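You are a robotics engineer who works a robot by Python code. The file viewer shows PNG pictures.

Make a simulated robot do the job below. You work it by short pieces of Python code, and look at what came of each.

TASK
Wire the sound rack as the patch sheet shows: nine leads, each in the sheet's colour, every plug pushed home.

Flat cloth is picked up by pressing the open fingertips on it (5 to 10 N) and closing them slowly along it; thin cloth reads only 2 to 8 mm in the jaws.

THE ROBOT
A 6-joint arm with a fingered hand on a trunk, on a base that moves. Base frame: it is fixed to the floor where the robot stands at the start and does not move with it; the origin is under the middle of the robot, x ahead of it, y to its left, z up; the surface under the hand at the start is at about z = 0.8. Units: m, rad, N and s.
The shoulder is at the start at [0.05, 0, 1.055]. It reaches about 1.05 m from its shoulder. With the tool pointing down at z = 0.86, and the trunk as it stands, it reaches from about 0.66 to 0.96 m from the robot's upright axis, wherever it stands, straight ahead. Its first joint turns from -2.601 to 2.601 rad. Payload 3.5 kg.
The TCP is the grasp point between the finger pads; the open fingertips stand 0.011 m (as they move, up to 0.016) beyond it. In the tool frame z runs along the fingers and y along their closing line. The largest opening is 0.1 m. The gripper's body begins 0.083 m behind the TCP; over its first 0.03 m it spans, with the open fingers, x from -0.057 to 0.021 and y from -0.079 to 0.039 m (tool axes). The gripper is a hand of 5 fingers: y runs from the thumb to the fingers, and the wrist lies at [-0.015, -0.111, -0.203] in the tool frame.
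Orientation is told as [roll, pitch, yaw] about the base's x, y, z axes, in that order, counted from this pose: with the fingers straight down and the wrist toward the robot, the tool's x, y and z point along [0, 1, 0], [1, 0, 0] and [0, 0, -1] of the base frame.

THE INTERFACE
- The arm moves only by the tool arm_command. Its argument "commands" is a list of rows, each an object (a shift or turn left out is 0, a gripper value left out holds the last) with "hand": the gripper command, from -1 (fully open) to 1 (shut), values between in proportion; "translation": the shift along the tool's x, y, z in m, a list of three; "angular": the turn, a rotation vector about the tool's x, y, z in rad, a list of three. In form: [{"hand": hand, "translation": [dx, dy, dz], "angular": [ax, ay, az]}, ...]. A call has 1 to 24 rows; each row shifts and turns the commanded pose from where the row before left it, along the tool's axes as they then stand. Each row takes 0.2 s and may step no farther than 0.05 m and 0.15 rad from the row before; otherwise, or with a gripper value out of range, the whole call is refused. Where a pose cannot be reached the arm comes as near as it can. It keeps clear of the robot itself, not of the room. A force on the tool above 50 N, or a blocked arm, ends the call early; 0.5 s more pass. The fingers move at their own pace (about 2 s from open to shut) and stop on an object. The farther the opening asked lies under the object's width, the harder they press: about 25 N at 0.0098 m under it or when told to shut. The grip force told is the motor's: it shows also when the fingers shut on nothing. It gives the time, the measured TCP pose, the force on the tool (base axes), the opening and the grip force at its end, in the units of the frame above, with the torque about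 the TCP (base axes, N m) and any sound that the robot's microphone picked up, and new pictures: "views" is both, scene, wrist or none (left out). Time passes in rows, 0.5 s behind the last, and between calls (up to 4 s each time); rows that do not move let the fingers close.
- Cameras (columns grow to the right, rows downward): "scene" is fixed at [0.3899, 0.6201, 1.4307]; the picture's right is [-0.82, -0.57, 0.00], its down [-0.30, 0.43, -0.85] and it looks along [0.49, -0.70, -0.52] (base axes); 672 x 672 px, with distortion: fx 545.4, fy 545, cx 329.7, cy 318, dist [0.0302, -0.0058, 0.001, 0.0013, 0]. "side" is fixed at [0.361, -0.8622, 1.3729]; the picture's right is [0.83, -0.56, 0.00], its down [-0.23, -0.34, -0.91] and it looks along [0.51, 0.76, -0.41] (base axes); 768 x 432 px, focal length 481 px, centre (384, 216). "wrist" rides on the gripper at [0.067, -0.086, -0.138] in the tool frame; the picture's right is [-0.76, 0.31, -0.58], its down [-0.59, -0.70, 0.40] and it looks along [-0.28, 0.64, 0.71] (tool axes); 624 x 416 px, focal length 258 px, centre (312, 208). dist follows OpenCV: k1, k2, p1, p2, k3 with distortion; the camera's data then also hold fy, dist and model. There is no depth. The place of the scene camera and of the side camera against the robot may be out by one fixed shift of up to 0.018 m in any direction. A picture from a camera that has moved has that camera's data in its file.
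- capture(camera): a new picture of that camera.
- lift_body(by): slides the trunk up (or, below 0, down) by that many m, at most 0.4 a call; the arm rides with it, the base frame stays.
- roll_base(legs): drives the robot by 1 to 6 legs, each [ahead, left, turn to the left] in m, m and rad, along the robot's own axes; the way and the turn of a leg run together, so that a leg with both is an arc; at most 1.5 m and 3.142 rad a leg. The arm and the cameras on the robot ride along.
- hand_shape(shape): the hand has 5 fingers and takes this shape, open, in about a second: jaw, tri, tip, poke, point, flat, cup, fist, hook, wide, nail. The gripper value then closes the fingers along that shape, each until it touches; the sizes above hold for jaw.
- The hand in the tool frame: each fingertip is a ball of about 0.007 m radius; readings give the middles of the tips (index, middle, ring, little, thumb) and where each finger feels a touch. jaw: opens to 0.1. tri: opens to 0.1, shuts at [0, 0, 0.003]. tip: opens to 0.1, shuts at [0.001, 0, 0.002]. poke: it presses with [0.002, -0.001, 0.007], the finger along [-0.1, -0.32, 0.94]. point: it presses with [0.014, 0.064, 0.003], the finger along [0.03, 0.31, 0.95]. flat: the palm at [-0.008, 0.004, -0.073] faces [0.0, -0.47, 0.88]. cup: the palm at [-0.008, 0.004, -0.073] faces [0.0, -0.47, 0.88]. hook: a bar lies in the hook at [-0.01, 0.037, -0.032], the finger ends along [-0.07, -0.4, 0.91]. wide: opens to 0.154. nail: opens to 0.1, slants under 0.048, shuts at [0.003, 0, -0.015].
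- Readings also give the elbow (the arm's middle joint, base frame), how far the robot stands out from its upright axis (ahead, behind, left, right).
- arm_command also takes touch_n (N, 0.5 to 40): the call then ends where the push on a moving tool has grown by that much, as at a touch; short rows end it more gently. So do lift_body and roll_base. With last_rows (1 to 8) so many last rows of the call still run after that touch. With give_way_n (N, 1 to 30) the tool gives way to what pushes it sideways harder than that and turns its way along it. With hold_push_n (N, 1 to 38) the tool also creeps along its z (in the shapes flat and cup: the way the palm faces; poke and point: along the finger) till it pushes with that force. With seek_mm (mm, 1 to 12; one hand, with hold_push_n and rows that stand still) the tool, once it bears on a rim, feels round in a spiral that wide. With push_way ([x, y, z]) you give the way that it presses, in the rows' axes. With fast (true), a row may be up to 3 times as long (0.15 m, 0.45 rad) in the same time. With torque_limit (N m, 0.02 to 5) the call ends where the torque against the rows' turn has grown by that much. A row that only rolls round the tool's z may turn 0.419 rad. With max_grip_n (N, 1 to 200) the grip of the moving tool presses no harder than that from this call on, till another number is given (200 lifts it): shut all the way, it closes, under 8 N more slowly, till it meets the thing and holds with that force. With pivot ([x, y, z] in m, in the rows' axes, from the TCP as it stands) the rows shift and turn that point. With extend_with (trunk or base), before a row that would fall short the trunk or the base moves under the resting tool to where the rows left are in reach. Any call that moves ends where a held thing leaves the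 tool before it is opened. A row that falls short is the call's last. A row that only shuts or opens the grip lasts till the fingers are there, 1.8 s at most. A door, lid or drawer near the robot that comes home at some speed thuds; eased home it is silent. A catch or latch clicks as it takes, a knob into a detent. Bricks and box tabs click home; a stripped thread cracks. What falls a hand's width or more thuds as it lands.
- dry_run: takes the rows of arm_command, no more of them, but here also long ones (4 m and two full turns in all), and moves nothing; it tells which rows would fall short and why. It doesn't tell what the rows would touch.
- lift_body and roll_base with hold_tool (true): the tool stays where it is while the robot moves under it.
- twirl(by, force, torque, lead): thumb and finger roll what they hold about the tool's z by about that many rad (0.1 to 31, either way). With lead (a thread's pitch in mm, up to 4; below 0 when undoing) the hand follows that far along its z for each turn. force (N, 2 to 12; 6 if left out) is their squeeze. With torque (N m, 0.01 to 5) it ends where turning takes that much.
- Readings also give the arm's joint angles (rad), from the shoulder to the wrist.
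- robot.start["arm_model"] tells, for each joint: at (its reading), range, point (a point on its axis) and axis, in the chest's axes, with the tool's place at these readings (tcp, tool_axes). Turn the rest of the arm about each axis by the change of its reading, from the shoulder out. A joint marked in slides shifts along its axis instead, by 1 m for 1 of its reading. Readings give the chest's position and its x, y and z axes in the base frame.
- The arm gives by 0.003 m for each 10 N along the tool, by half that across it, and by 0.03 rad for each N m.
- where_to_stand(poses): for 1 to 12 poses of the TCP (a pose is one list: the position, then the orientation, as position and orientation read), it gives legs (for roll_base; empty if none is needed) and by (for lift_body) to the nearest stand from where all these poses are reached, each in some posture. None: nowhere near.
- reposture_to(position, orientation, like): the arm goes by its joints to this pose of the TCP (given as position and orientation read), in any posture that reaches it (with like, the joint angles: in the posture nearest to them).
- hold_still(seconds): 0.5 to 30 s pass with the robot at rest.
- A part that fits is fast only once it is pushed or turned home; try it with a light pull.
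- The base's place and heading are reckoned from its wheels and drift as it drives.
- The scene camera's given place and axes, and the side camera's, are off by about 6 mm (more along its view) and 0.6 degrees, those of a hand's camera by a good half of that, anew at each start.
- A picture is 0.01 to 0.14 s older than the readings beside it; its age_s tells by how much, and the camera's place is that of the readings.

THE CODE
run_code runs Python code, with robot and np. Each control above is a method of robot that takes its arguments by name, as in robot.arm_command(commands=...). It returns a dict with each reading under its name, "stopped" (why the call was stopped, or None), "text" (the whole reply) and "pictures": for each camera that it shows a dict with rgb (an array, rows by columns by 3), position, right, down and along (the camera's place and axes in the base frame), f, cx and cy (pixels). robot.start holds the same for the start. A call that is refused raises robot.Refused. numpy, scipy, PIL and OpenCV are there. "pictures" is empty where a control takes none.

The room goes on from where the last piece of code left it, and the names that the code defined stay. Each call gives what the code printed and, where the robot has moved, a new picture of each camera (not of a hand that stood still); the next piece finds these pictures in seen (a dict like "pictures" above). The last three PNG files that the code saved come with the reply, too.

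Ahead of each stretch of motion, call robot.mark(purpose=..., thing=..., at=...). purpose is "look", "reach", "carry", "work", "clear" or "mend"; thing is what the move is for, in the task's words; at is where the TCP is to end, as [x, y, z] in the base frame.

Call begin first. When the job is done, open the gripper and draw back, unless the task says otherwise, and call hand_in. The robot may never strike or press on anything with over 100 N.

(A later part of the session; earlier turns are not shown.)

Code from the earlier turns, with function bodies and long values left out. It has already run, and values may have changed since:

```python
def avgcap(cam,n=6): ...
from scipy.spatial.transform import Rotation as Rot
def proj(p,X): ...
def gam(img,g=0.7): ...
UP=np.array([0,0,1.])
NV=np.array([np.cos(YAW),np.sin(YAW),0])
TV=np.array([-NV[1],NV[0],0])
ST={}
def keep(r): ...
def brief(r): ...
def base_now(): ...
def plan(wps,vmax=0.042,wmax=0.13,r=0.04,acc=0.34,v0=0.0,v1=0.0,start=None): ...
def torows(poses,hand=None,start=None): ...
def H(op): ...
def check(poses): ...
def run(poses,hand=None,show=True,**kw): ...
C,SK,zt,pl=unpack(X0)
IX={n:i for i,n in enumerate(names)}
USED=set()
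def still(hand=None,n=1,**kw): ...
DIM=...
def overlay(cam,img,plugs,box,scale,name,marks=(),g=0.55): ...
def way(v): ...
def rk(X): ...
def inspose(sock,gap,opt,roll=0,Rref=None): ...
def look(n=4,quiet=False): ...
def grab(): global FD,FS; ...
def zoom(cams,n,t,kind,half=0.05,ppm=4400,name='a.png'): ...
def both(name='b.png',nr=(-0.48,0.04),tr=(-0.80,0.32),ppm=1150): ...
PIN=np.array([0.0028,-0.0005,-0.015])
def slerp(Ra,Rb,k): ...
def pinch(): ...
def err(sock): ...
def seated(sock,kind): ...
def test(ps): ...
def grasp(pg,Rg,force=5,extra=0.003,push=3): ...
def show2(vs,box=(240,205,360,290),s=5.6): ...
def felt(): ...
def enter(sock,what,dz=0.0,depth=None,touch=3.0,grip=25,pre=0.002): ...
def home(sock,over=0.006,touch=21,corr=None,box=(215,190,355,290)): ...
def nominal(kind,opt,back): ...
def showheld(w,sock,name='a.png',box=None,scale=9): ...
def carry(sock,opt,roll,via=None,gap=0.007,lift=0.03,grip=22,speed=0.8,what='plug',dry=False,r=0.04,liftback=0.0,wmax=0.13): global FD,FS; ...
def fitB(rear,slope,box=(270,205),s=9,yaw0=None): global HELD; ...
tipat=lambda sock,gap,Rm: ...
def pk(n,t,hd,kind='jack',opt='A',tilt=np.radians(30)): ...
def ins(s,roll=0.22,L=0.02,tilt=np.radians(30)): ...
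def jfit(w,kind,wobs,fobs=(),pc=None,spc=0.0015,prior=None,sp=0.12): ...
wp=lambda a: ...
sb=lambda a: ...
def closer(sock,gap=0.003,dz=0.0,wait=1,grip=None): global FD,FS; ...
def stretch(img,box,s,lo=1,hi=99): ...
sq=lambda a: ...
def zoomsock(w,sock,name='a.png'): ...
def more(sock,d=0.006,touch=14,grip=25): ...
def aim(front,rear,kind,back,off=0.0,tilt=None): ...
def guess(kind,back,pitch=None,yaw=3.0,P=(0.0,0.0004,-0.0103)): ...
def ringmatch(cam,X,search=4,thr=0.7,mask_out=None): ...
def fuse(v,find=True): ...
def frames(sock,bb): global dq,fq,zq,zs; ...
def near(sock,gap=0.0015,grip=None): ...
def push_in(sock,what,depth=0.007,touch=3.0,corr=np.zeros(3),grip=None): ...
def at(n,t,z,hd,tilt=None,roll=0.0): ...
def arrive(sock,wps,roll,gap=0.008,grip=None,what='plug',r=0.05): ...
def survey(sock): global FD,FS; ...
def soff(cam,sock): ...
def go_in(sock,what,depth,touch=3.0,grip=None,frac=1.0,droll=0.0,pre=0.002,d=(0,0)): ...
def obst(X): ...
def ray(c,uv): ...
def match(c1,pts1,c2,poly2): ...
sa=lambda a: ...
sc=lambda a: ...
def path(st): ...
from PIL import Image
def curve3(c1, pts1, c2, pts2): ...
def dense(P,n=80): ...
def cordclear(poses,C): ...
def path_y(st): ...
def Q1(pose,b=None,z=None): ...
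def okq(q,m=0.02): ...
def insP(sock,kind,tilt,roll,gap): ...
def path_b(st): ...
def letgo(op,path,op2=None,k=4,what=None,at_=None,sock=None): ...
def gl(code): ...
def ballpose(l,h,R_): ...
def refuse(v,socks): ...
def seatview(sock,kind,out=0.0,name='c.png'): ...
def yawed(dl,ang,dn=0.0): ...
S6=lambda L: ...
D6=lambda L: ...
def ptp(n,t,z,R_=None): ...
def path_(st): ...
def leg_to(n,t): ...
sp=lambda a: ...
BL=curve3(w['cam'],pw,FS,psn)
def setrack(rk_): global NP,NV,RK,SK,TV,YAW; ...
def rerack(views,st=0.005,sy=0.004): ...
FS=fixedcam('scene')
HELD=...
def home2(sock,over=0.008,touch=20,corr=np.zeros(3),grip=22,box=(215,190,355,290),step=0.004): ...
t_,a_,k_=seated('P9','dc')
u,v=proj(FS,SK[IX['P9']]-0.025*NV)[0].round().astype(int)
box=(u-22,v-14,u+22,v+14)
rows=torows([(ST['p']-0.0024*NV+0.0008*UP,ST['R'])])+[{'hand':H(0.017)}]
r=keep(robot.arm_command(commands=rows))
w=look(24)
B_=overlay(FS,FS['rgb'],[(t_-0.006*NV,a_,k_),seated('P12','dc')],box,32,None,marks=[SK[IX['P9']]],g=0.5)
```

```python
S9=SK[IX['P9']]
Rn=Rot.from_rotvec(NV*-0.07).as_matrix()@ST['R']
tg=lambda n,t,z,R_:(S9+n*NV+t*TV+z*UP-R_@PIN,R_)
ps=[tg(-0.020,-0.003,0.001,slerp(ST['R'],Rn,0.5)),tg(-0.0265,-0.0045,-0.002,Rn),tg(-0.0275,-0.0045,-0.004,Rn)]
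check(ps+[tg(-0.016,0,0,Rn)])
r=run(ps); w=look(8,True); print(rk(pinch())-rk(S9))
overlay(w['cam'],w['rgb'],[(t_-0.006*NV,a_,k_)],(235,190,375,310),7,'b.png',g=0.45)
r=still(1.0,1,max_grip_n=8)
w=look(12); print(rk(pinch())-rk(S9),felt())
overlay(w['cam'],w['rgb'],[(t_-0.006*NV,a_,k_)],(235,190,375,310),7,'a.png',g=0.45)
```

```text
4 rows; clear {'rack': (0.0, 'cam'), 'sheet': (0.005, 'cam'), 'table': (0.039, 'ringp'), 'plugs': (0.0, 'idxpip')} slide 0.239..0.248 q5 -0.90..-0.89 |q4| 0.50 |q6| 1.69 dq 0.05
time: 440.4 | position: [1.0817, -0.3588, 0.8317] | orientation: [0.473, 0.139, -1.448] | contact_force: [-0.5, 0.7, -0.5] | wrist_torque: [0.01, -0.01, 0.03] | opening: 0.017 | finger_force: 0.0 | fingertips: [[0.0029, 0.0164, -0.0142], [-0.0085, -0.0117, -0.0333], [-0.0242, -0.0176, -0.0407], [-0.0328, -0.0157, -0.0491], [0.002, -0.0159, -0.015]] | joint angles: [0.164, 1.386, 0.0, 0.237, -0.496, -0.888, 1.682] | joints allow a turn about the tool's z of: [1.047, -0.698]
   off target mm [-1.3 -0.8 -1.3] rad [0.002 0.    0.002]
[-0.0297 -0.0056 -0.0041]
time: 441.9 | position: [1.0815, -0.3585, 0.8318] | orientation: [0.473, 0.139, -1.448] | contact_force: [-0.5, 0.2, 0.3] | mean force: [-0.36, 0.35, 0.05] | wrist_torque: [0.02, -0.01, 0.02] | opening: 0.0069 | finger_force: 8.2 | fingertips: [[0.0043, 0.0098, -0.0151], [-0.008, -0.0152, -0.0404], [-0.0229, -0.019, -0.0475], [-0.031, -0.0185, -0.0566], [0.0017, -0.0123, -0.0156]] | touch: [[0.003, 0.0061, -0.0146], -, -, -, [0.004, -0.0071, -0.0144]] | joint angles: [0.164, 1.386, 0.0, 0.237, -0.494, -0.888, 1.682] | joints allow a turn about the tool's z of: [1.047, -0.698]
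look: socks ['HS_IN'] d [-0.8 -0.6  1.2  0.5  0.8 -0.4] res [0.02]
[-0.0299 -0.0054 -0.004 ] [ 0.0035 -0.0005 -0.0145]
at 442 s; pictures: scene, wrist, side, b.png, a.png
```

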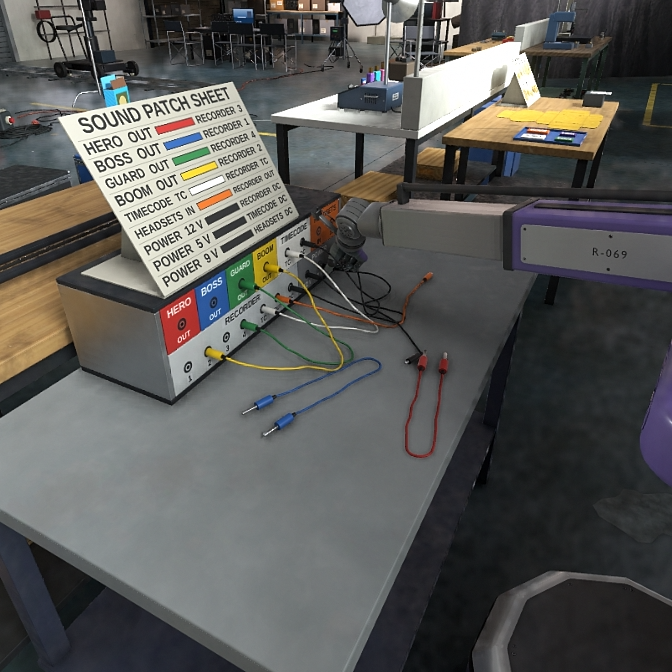

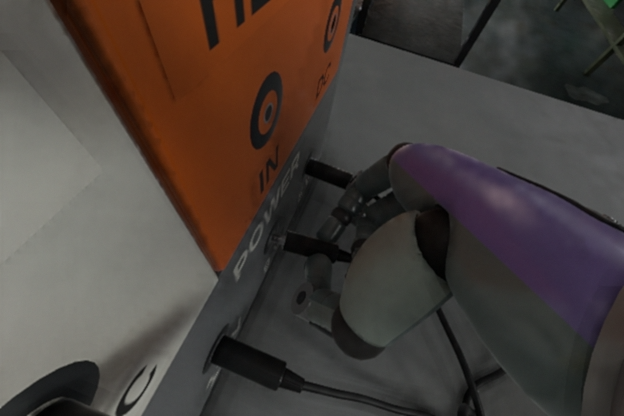

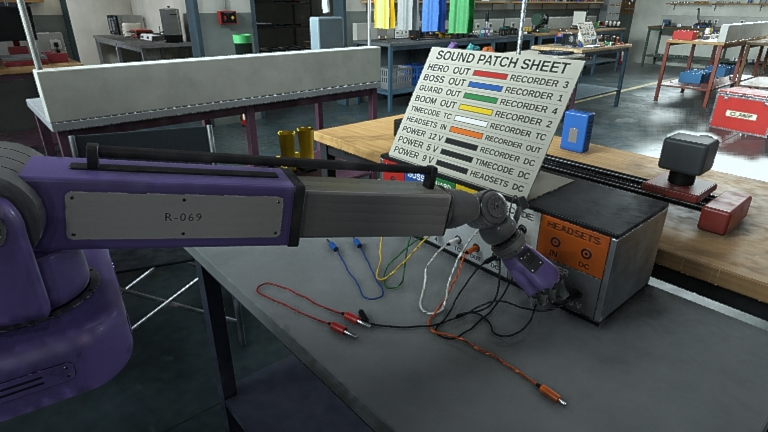

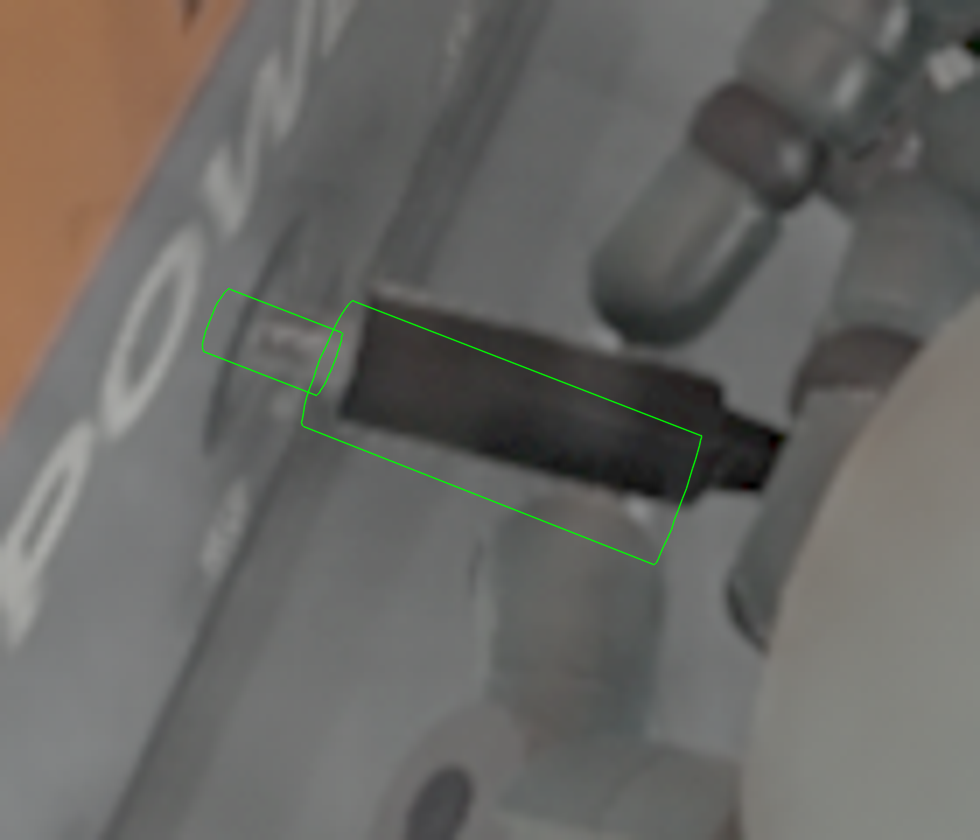

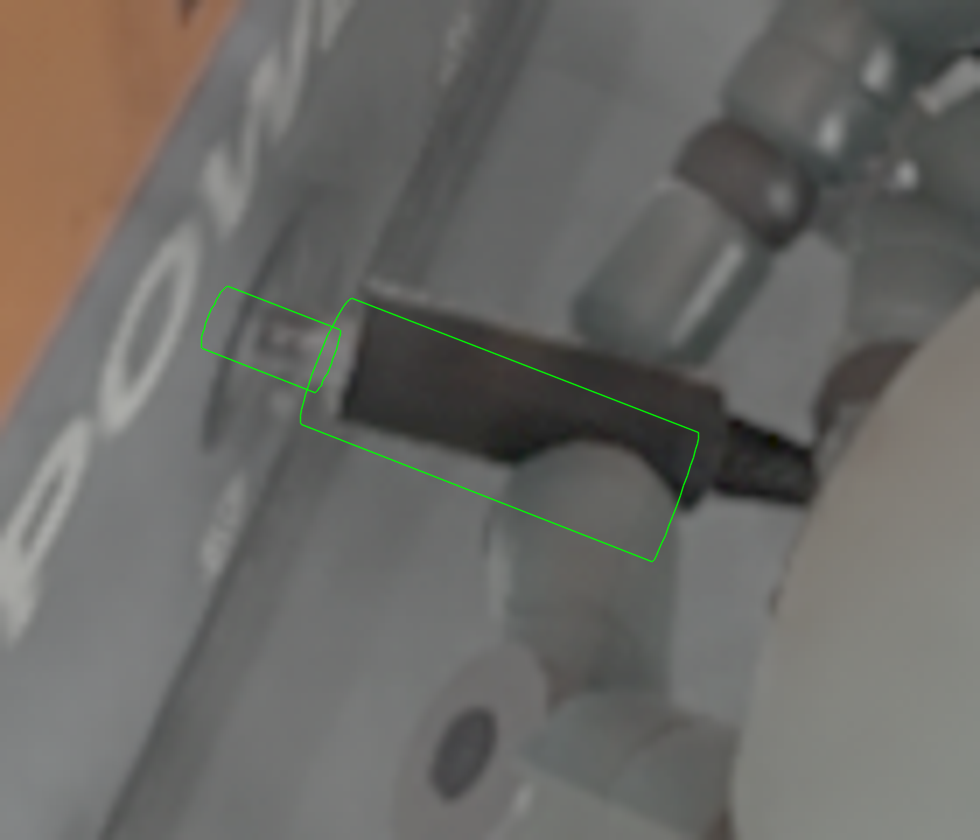

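```python
R_=Rot.from_rotvec(NV*0.04).as_matrix()@ST['R']
ps=[tg(-0.0288,-0.003,-0.0022,slerp(ST['R'],R_,0.5)),tg(-0.0275,-0.0002,-0.0003,R_),tg(-0.027,0.0002,0.0,R_)]
robot.mark(purpose="work",thing="third black lead's plug into POWER 9 V",at=[float(x) for x in tg(-0.021,0,0,R_)[0]])
r=run(ps,1.0,max_grip_n=14)
w=look(16); print(rk(pinch())-rk(S9),felt()); FS['rgb']=avgcap('scene',32)['rgb']
overlay(w['cam'],w['rgb'],[(t_-0.007*NV,a_,k_)],(235,190,375,310),7,'a.png',g=0.45)
Image.fromarray(overlay(FS,FS['rgb'],[(t_-0.007*NV,a_,k_),seated('P12','dc')],box,32,None,marks=[SK[IX['P9']]],g=0.5)).save('b.png')
```

```text
time: 442.9 | position: [1.0832, -0.3523, 0.8364] | orientation: [0.476, 0.177, -1.451] | contact_force: [-5.3, -2.7, -1.3] | wrist_torque: [0.01, -0.05, -0.07] | opening: 0.0058 | finger_force: 14.3 | fingertips: [[0.0031, 0.0101, -0.0159], [-0.0085, -0.0148, -0.0493], [-0.0233, -0.0201, -0.0538], [-0.0314, -0.0172, -0.0632], [0.0029, -0.0112, -0.0147]] | touch: [[0.0037, 0.0059, -0.015], -, -, -, [0.0031, -0.0063, -0.0152]] | joint angles: [0.162, 1.393, 0.0, 0.237, -0.45, -0.901, 1.67] | joints allow a turn about the tool's z of: [1.047, -0.698]
   off target mm [ 0.4  0.3 -0.7] rad [-0.002 -0.004 -0.003]
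look: socks ['HS_IN'] d [-1.8 -0.4  0.4  0.   0.1 -1.5] res [0.02]
[-0.0285  0.0004 -0.0003] [ 0.0034 -0.0002 -0.0151]
at 443 s; pictures: scene, wrist, side, a.png, b.png
```

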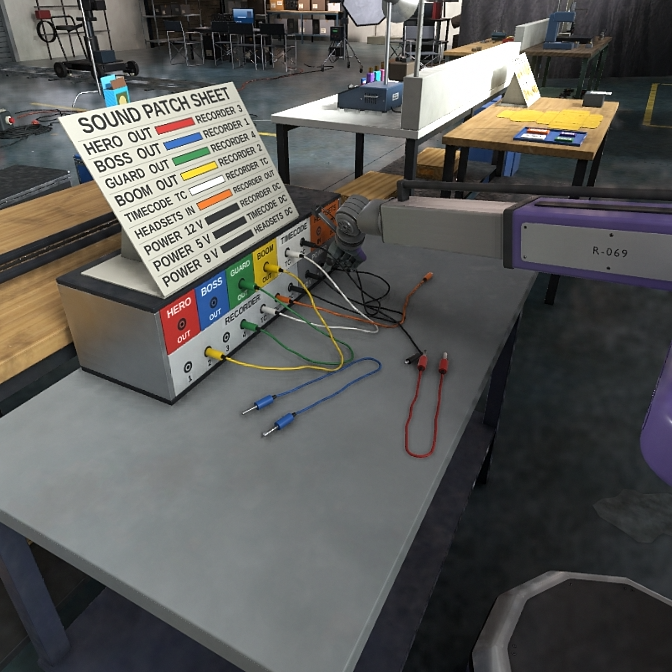

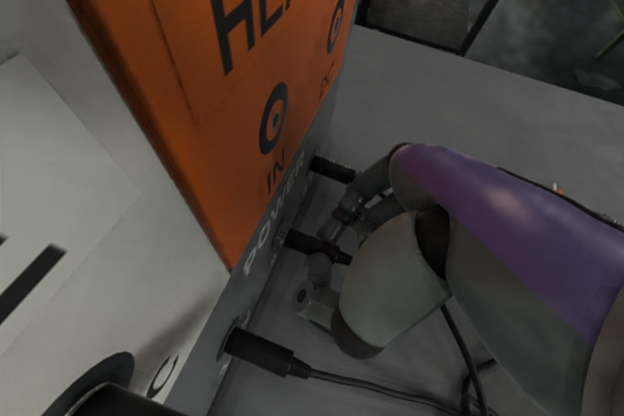

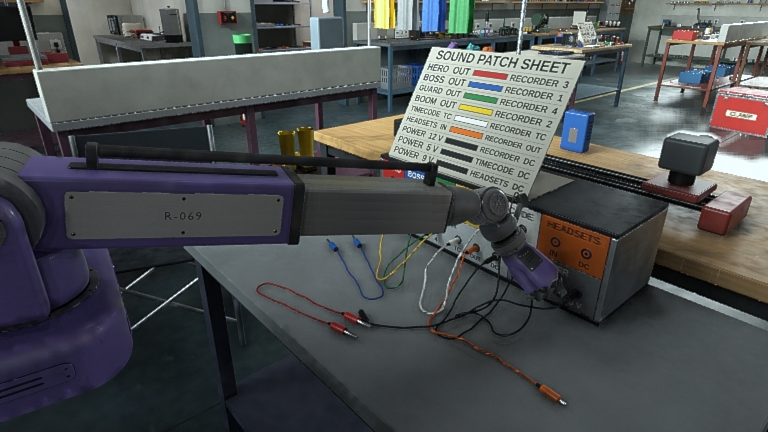

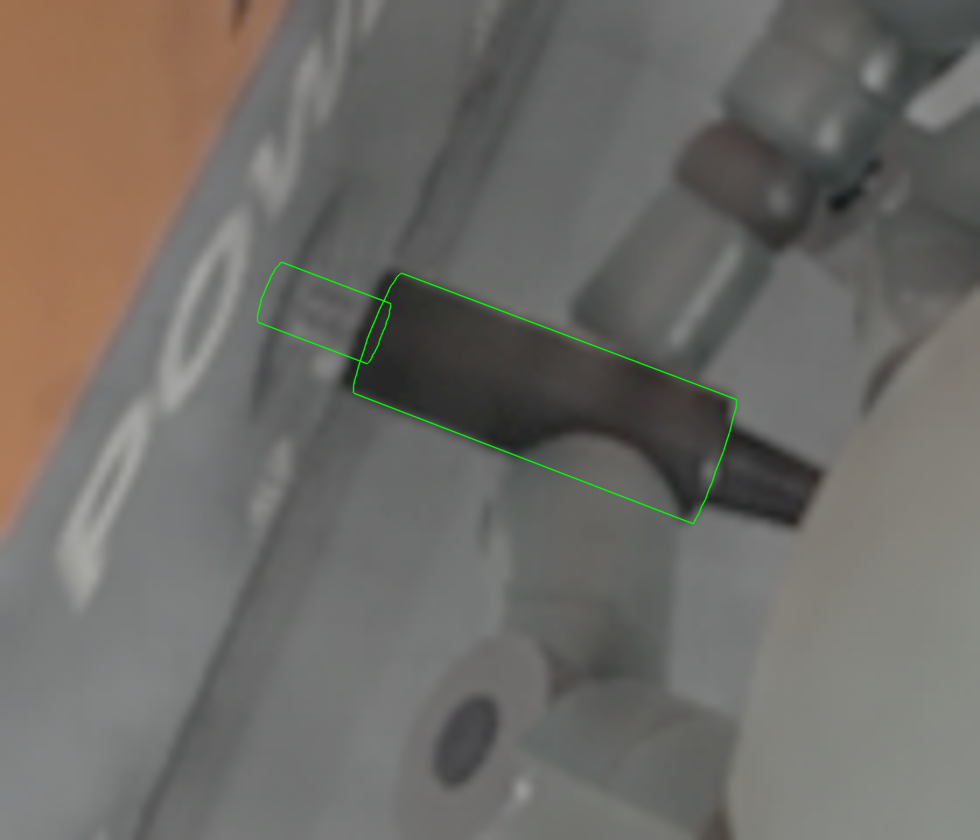

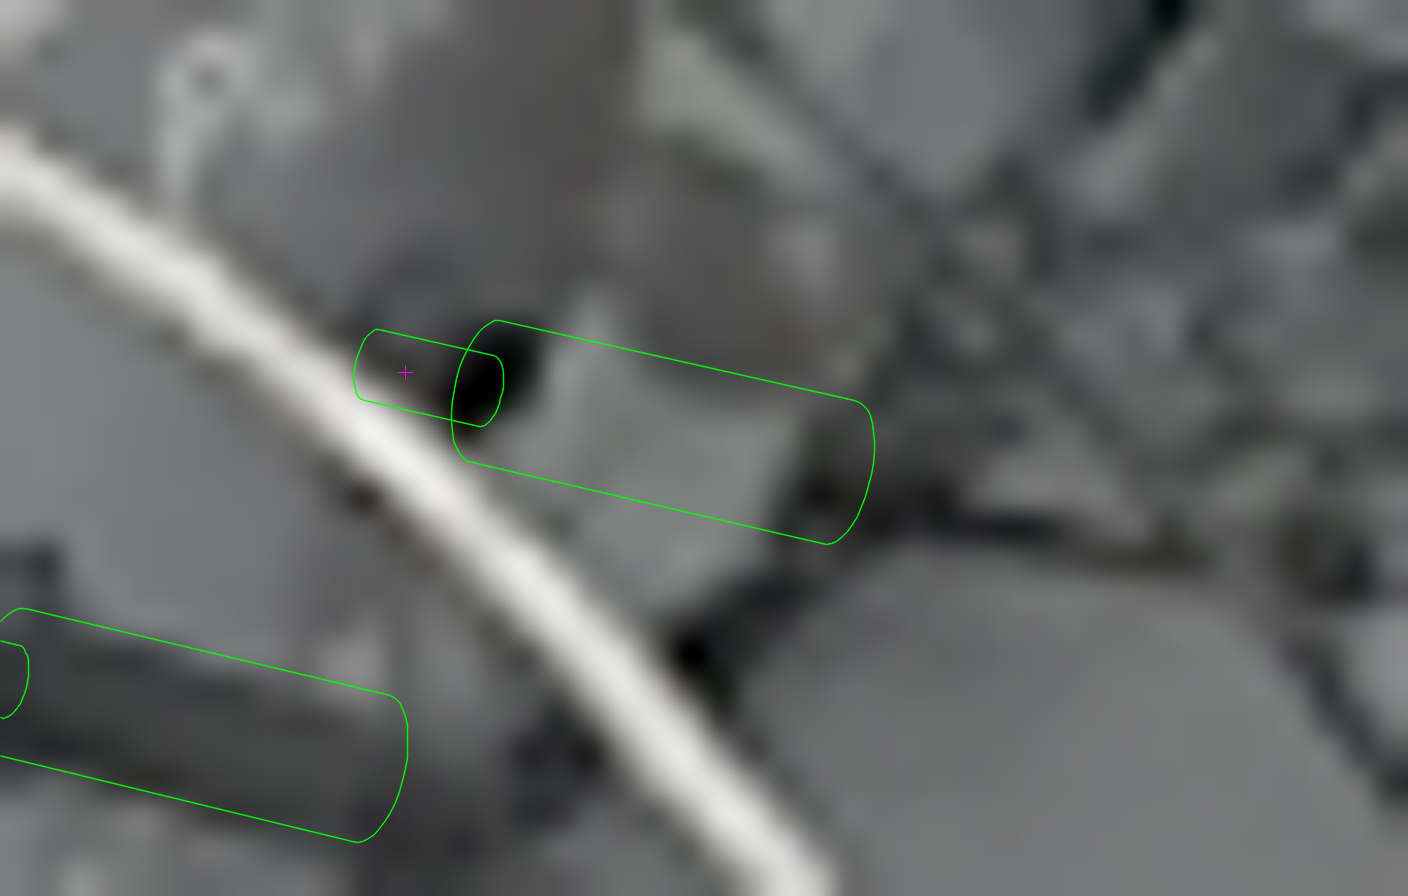

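```python
HELD=dict(kind='dc',tip=ST['R'].T@(t_-0.0063*NV-ST['p']),ax=ST['R'].T@NV)
w,r=home2('P9',over=0.006,touch=14,corr=0.0002*TV,grip=25,box=(235,190,375,290))
```

```text
time: 444.1 | position: [1.0914, -0.3513, 0.8381] | orientation: [0.479, 0.176, -1.456] | contact_force: [-15.2, -4.3, -0.6] | wrist_torque: [0.06, -0.22, -0.11] | opening: 0.0054 | finger_force: 25.2 | fingertips: [[0.0039, 0.0094, -0.0159], [-0.0085, -0.0148, -0.0493], [-0.0224, -0.0192, -0.055], [-0.0314, -0.0172, -0.0632], [0.0007, -0.0108, -0.0166]] | touch: [[0.004, 0.0063, -0.0151], -, -, -, [0.001, -0.0064, -0.0148]] | joint angles: [0.159, 1.396, 0.0, 0.248, -0.452, -0.908, 1.676] | joints allow a turn about the tool's z of: [0.873, -0.698] | heard: snap
   off target mm [-2.2 -0.3  1.3] rad [-0.001 -0.003 -0.004]
look: socks [] d [-0.2  0.4 -0.6  1.   1.1  0.4] res []
tip-socket [13.6  0.5  0.7]
at 444 s; pictures: scene, wrist, side, a.png
```

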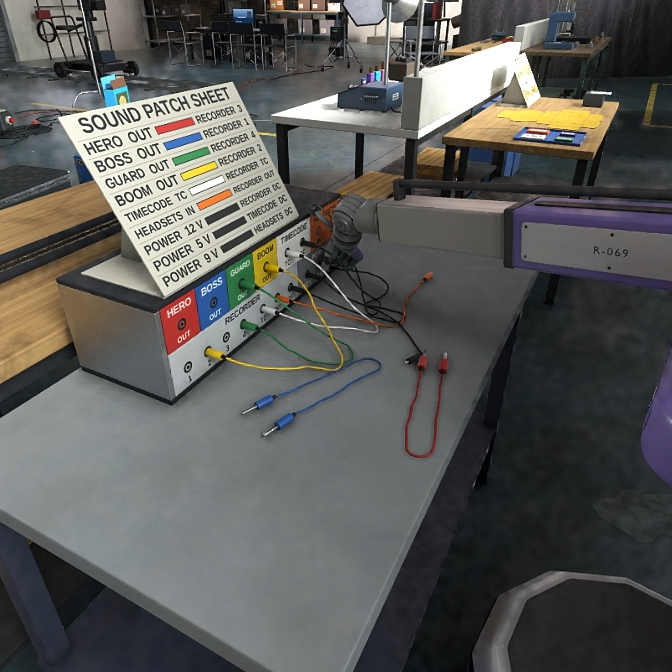

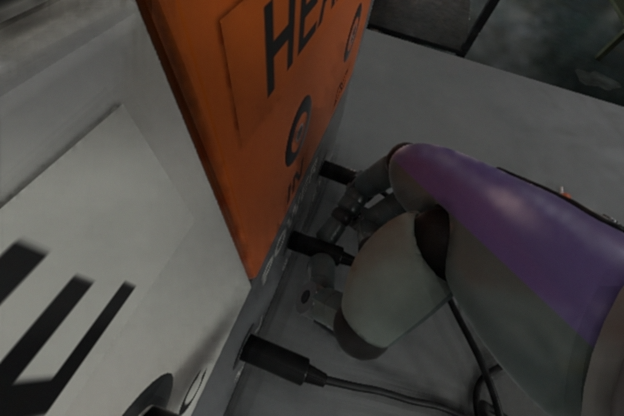

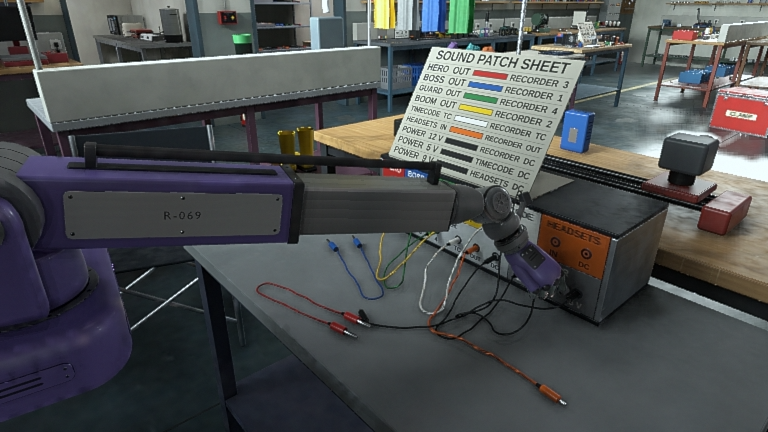

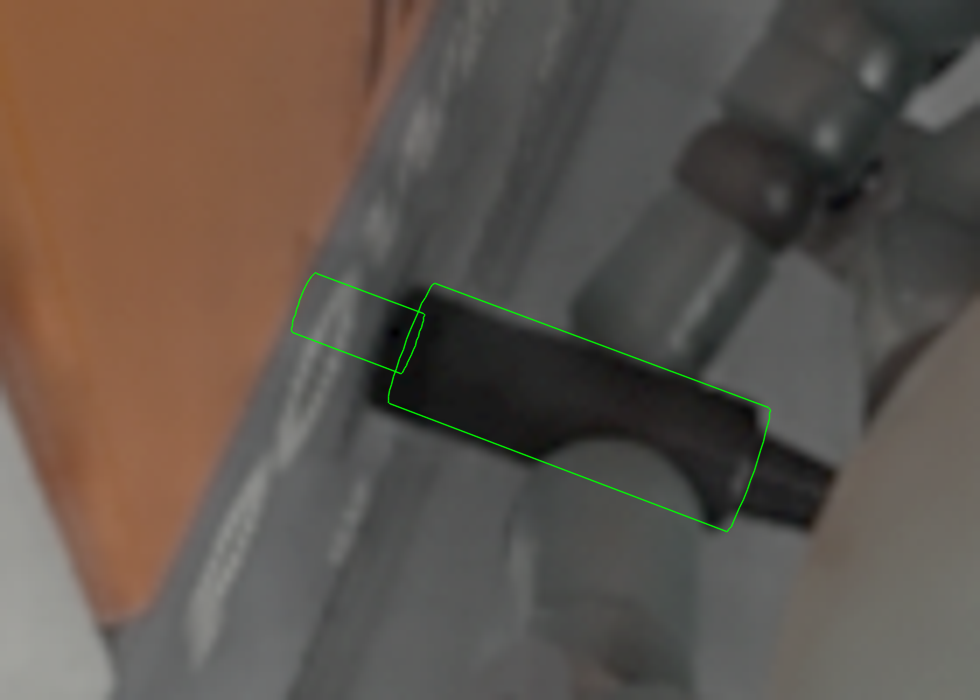

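```python
base,zc=base_now()
pg,Rg=aim((-0.229,-0.644),(-0.2245,-0.611),'mini',0.022,tilt=np.radians(23)); print(Q1((pg,Rg)))
SKIP='P9'
def path_(st):
    p0,R_=st
    return plan([(p0+0.022*UP-0.016*NV,R_,0.5),at(-0.115,-0.53,0.895,-12,25,0.1),at(-0.20,-0.60,0.865,-70,23),(pg+0.016*UP,Rg)],r=0.03,start=st)
ps=path_((ST['p'],ST['R'])); Q=check(ps+[(pg,Rg)]); print(cordclear(ps,dense(BL)))
```

```text
[ 0.34  1.35  0.    0.33 -0.54 -1.87  2.93]
19 rows; clear {'rack': (0.014, 'cam'), 'sheet': (0.018, 'cam'), 'table': (0.001, 'thumbip'), 'plugs': (0.011, 'thumbip')} slide 0.186..0.328 q5 -1.88..-0.91 |q4| 0.72 |q6| 2.93 dq 0.11
(np.float64(0.016), 'litp', 0)
at 444 s; pictures: none, as the robot has not moved
```

```python
letgo(0.018,path_,op2=0.024,k=5,what="orange lead's second plug",at_=pg,sock="third black lead's plug in POWER 9 V"); SKIP=None
w=look(8); c_=(-0.227,-0.63)
zoom([w['cam']|{'rgb':gam(w['rgb'])}],*c_,'mini',0.06,8000,'a.png')
grab(); both('b.png',(-0.5,0.05),(-0.87,0.18),900)
```

```text
18 rows; clear {'rack': (0.014, 'cam'), 'sheet': (0.018, 'cam'), 'table': (0.017, 'thumbip'), 'plugs': (0.011, 'thumbip')} slide 0.186..0.324 q5 -1.88..-0.91 |q4| 0.72 |q6| 2.92 dq 0.11
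time: 449.5 | position: [0.8999, -0.5219, 0.8109] | orientation: [0.406, -0.005, 3.134] | contact_force: [-0.2, 0.3, -0.6] | wrist_torque: [0.06, 0.01, -0.01] | opening: 0.0239 | finger_force: 0.1 | fingertips: [[0.0032, 0.0194, -0.0136], [-0.0094, -0.0113, -0.0322], [-0.0243, -0.0161, -0.0404], [-0.0341, -0.0161, -0.0492], [0.0018, -0.0197, -0.0149]] | joint angles: [0.333, 1.367, 0.0, 0.323, -0.55, -1.885, 2.909] | joints allow a turn about the tool's z of: [0.0, -5.76]
   off target mm [2.6 0.7 1.3]
look: socks [] d [-0.3 -0.1 -0.8  1.2  0.6 -0.6] res []
at 450 s; pictures: scene, wrist, side, a.png, b.png
```

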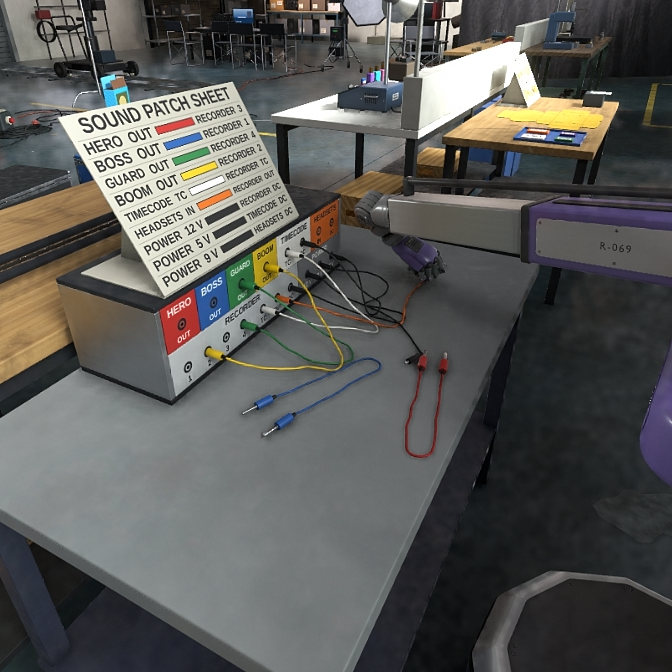

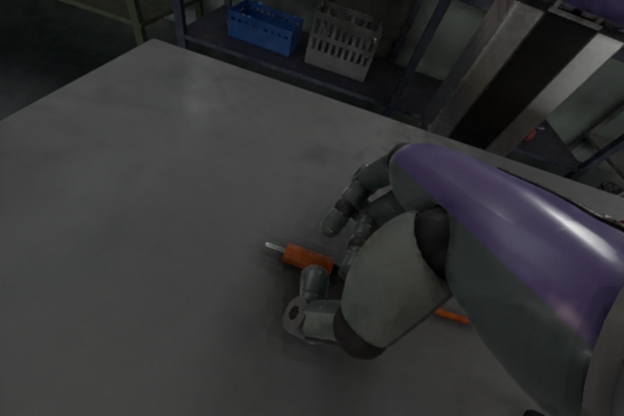

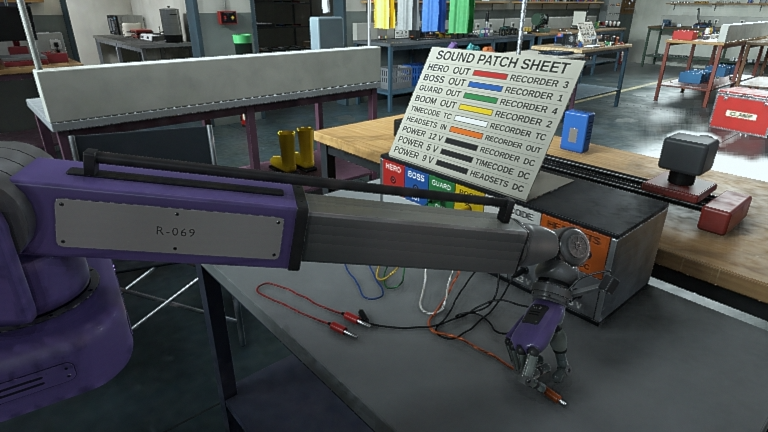

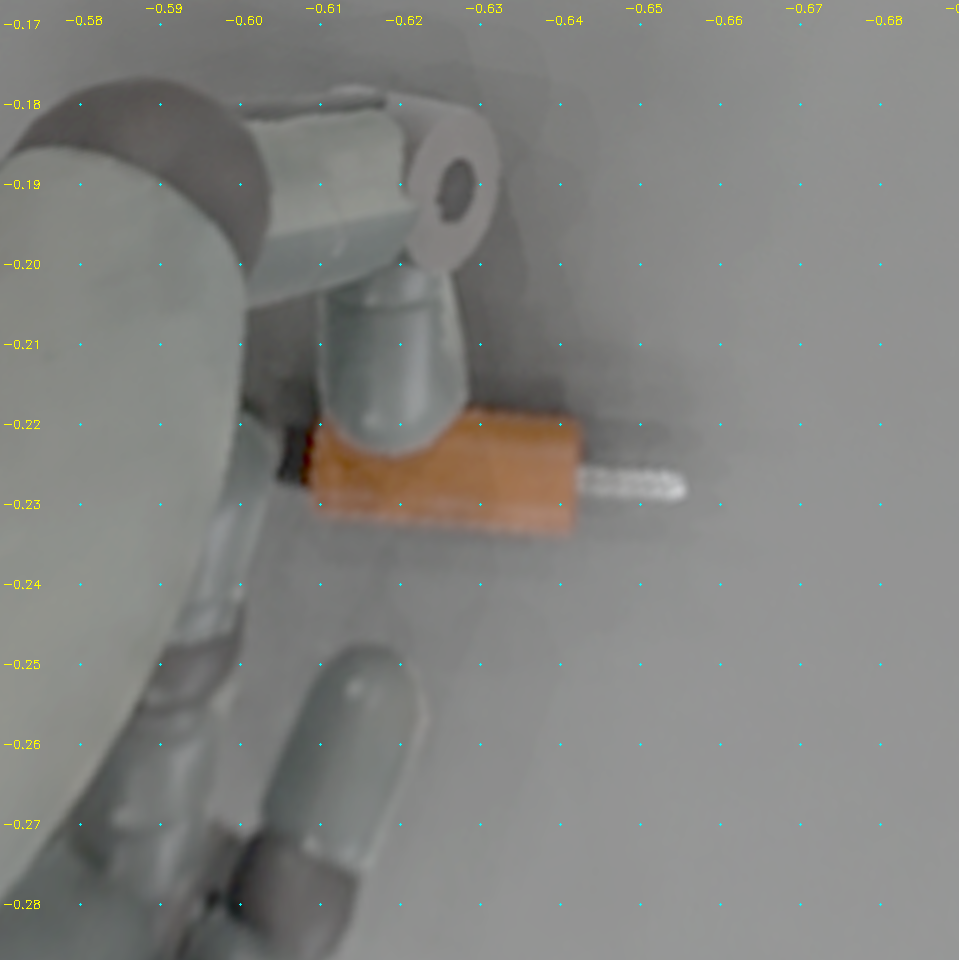

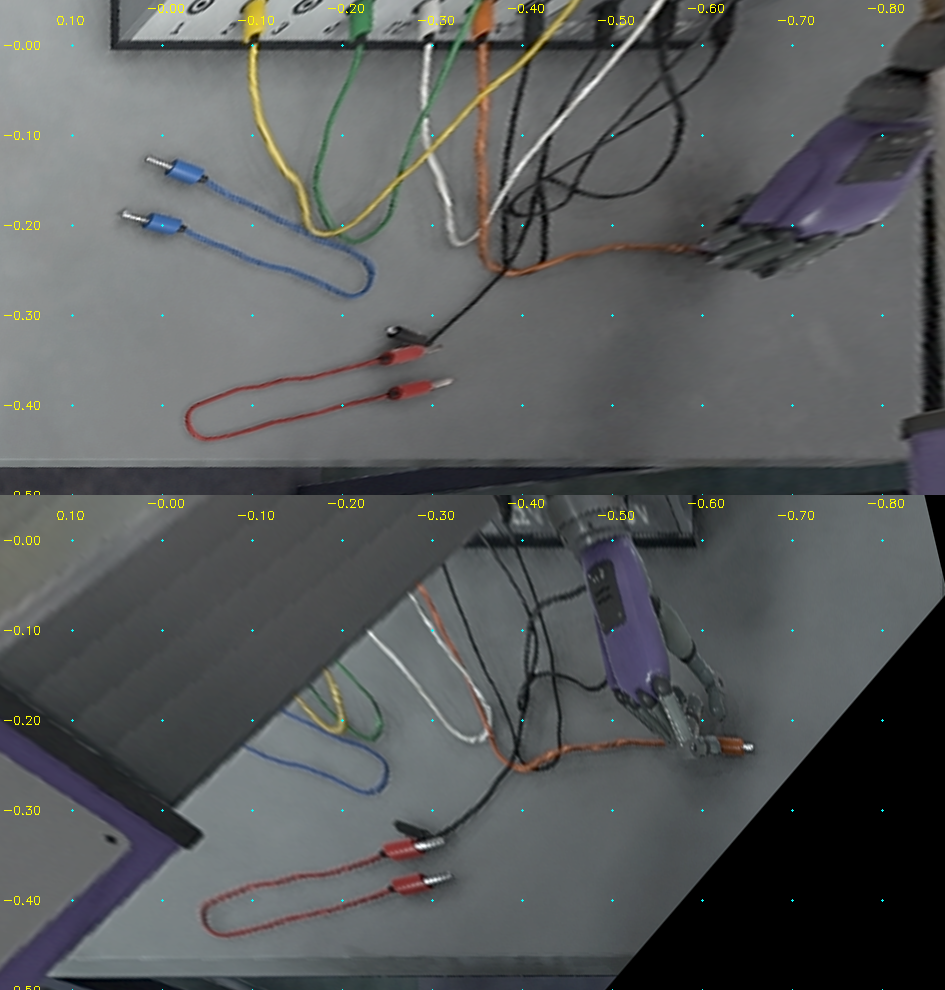

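```python
pg,Rg=aim((-0.2268,-0.642),(-0.2248,-0.609),'mini',0.022,tilt=np.radians(23)); print(Q1((pg,Rg)))
w0,w1=grasp(pg,Rg)
if w1 is not w0:
    r=still(1.0,2,max_grip_n=13,hold_push_n=4,push_way=way(-UP)); w2=look(3,True)
HELD=guess('mini',0.022,pitch=23,yaw=1,P=(0.002,0.0,-0.0135)); show2((w0,w2)); print(felt(),rk(pinch()))
```

```text
[ 0.33  1.34  0.    0.32 -0.57 -1.83  2.87]
down: [0.8978, -0.5231, 0.7954] [0.6, -0.2, 1.8] [[-0.003, 0.0176, -0.0067], None, None, None, None] stopped in row 5: the force on
pinch [-0.2254 -0.6205  0.8099]
time: 453.4 | position: [0.8982, -0.5209, 0.7941] | orientation: [0.399, 0.003, -3.089] | contact_force: [1.3, 1.1, 4.5] | mean force: [1.11, 0.9, 3.95] | wrist_torque: [0.01, -0.03, 0.01] | opening: 0.0053 | finger_force: 5.6 | fingertips: [[0.0046, 0.0093, -0.0147], [-0.0086, -0.0158, -0.045], [-0.023, -0.0192, -0.0508], [-0.0306, -0.0168, -0.0593], [0.0026, -0.0128, -0.0151]] | touch: [[0.004, 0.0045, -0.0139], -, -, -, [0.0028, -0.0057, -0.0124]] | joint angles: [0.33, 1.346, 0.0, 0.316, -0.564, -1.831, 2.873] | joints allow a turn about the tool's z of: [0.175, -2.618]
pinch [-0.2249 -0.6197  0.8093]
time: 454.2 | position: [0.8981, -0.5209, 0.7942] | orientation: [0.399, 0.003, -3.089] | contact_force: [1.5, -0.4, 4.4] | mean force: [1.27, 0.24, 3.56] | wrist_torque: [-0.01, 0.0, 0.0] | opening: 0.0048 | finger_force: 12.3 | fingertips: [[0.0037, 0.0091, -0.0161], [-0.0069, -0.0163, -0.0477], [-0.023, -0.0192, -0.053], [-0.0318, -0.0168, -0.0617], [0.0029, -0.011, -0.0152]] | touch: [[0.0038, 0.006, -0.0155], -, -, -, [0.0036, -0.0056, -0.0123]] | joint angles: [0.33, 1.346, 0.0, 0.316, -0.564, -1.831, 2.873] | joints allow a turn about the tool's z of: [0.175, -2.618]
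[ 0.0037  0.0002 -0.0139] [-0.2251 -0.6196  0.8093]
at 454 s; pictures: scene, wrist, side, a.png
```

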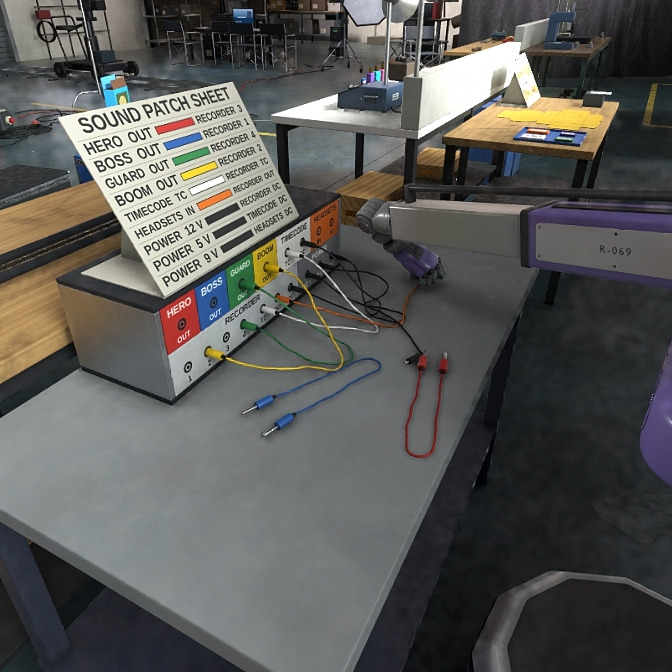

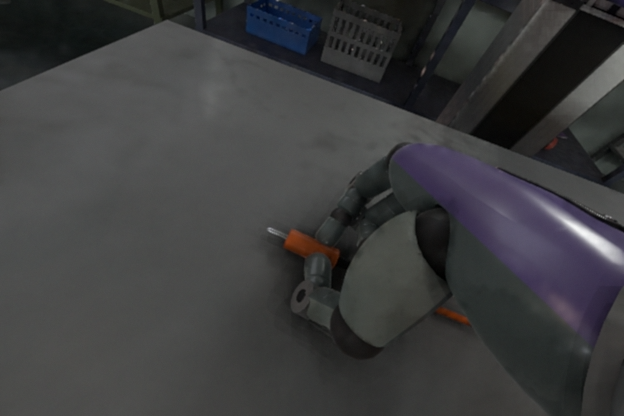

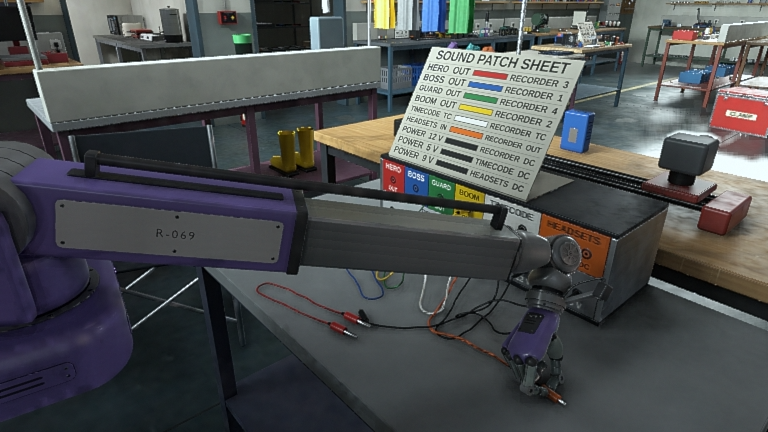

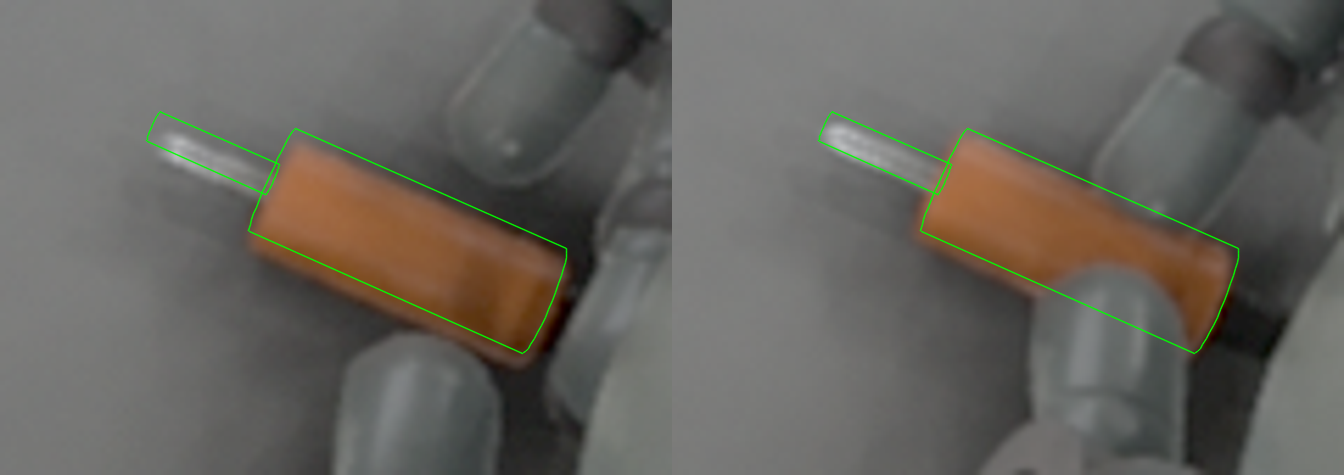

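```python
TILT=np.radians(23); HELD=guess('mini',0.0222,pitch=23,yaw=1.5,P=(0.002,-0.0006,-0.0135))
p0=ST['p'].copy(); R_=ST['R'].copy()
ps=plan([(p0+0.014*UP+0.003*NV,R_,0.35),at(-0.195,-0.612,0.84,-72),at(-0.16,-0.59,0.86,-48)],vmax=0.034,wmax=0.12,r=0.02)
Q=check(ps)
robot.mark(purpose="carry",thing="orange lead's second plug",at=[float(x) for x in inspose('HS_IN',0.008,'A',0.14)[0]])
run(ps)
grab(); both('b.png',(-0.5,0.05),(-0.87,0.18),900)
w=look(6); show2((w2,w))
```

```text
11 rows; clear {'rack': (0.044, 'wrist'), 'sheet': (0.088, 'wrist'), 'table': (0.009, 'thumbip'), 'plugs': (0.063, 'wrist')} slide 0.246..0.317 q5 -1.85..-1.44 |q4| 0.75 |q6| 2.87 dq 0.08
time: 456.7 | position: [0.9615, -0.485, 0.8424] | orientation: [0.404, 0.0, -2.291] | contact_force: [0.3, 0.0, 0.0] | wrist_torque: [0.01, -0.01, 0.02] | opening: 0.0038 | finger_force: 13.1 | fingertips: [[0.0037, 0.0082, -0.0152], [-0.0091, -0.0159, -0.0491], [-0.023, -0.0192, -0.053], [-0.0318, -0.0168, -0.0617], [0.0029, -0.011, -0.0152]] | touch: [[0.0039, 0.0052, -0.0142], -, -, -, [0.0025, -0.0052, -0.0123]] | joint angles: [0.239, 1.391, 0.0, 0.246, -0.754, -1.431, 2.302] | joints allow a turn about the tool's z of: [0.873, -1.571]
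   off target mm [-0.3 -2.1 -2.7] rad [-0.002 -0.002 -0.   ]
look: socks [] d [ 0.  -0.3  0.   0.4  1.8  0.9] res []
at 457 s; pictures: scene, wrist, side, b.png, a.png
```

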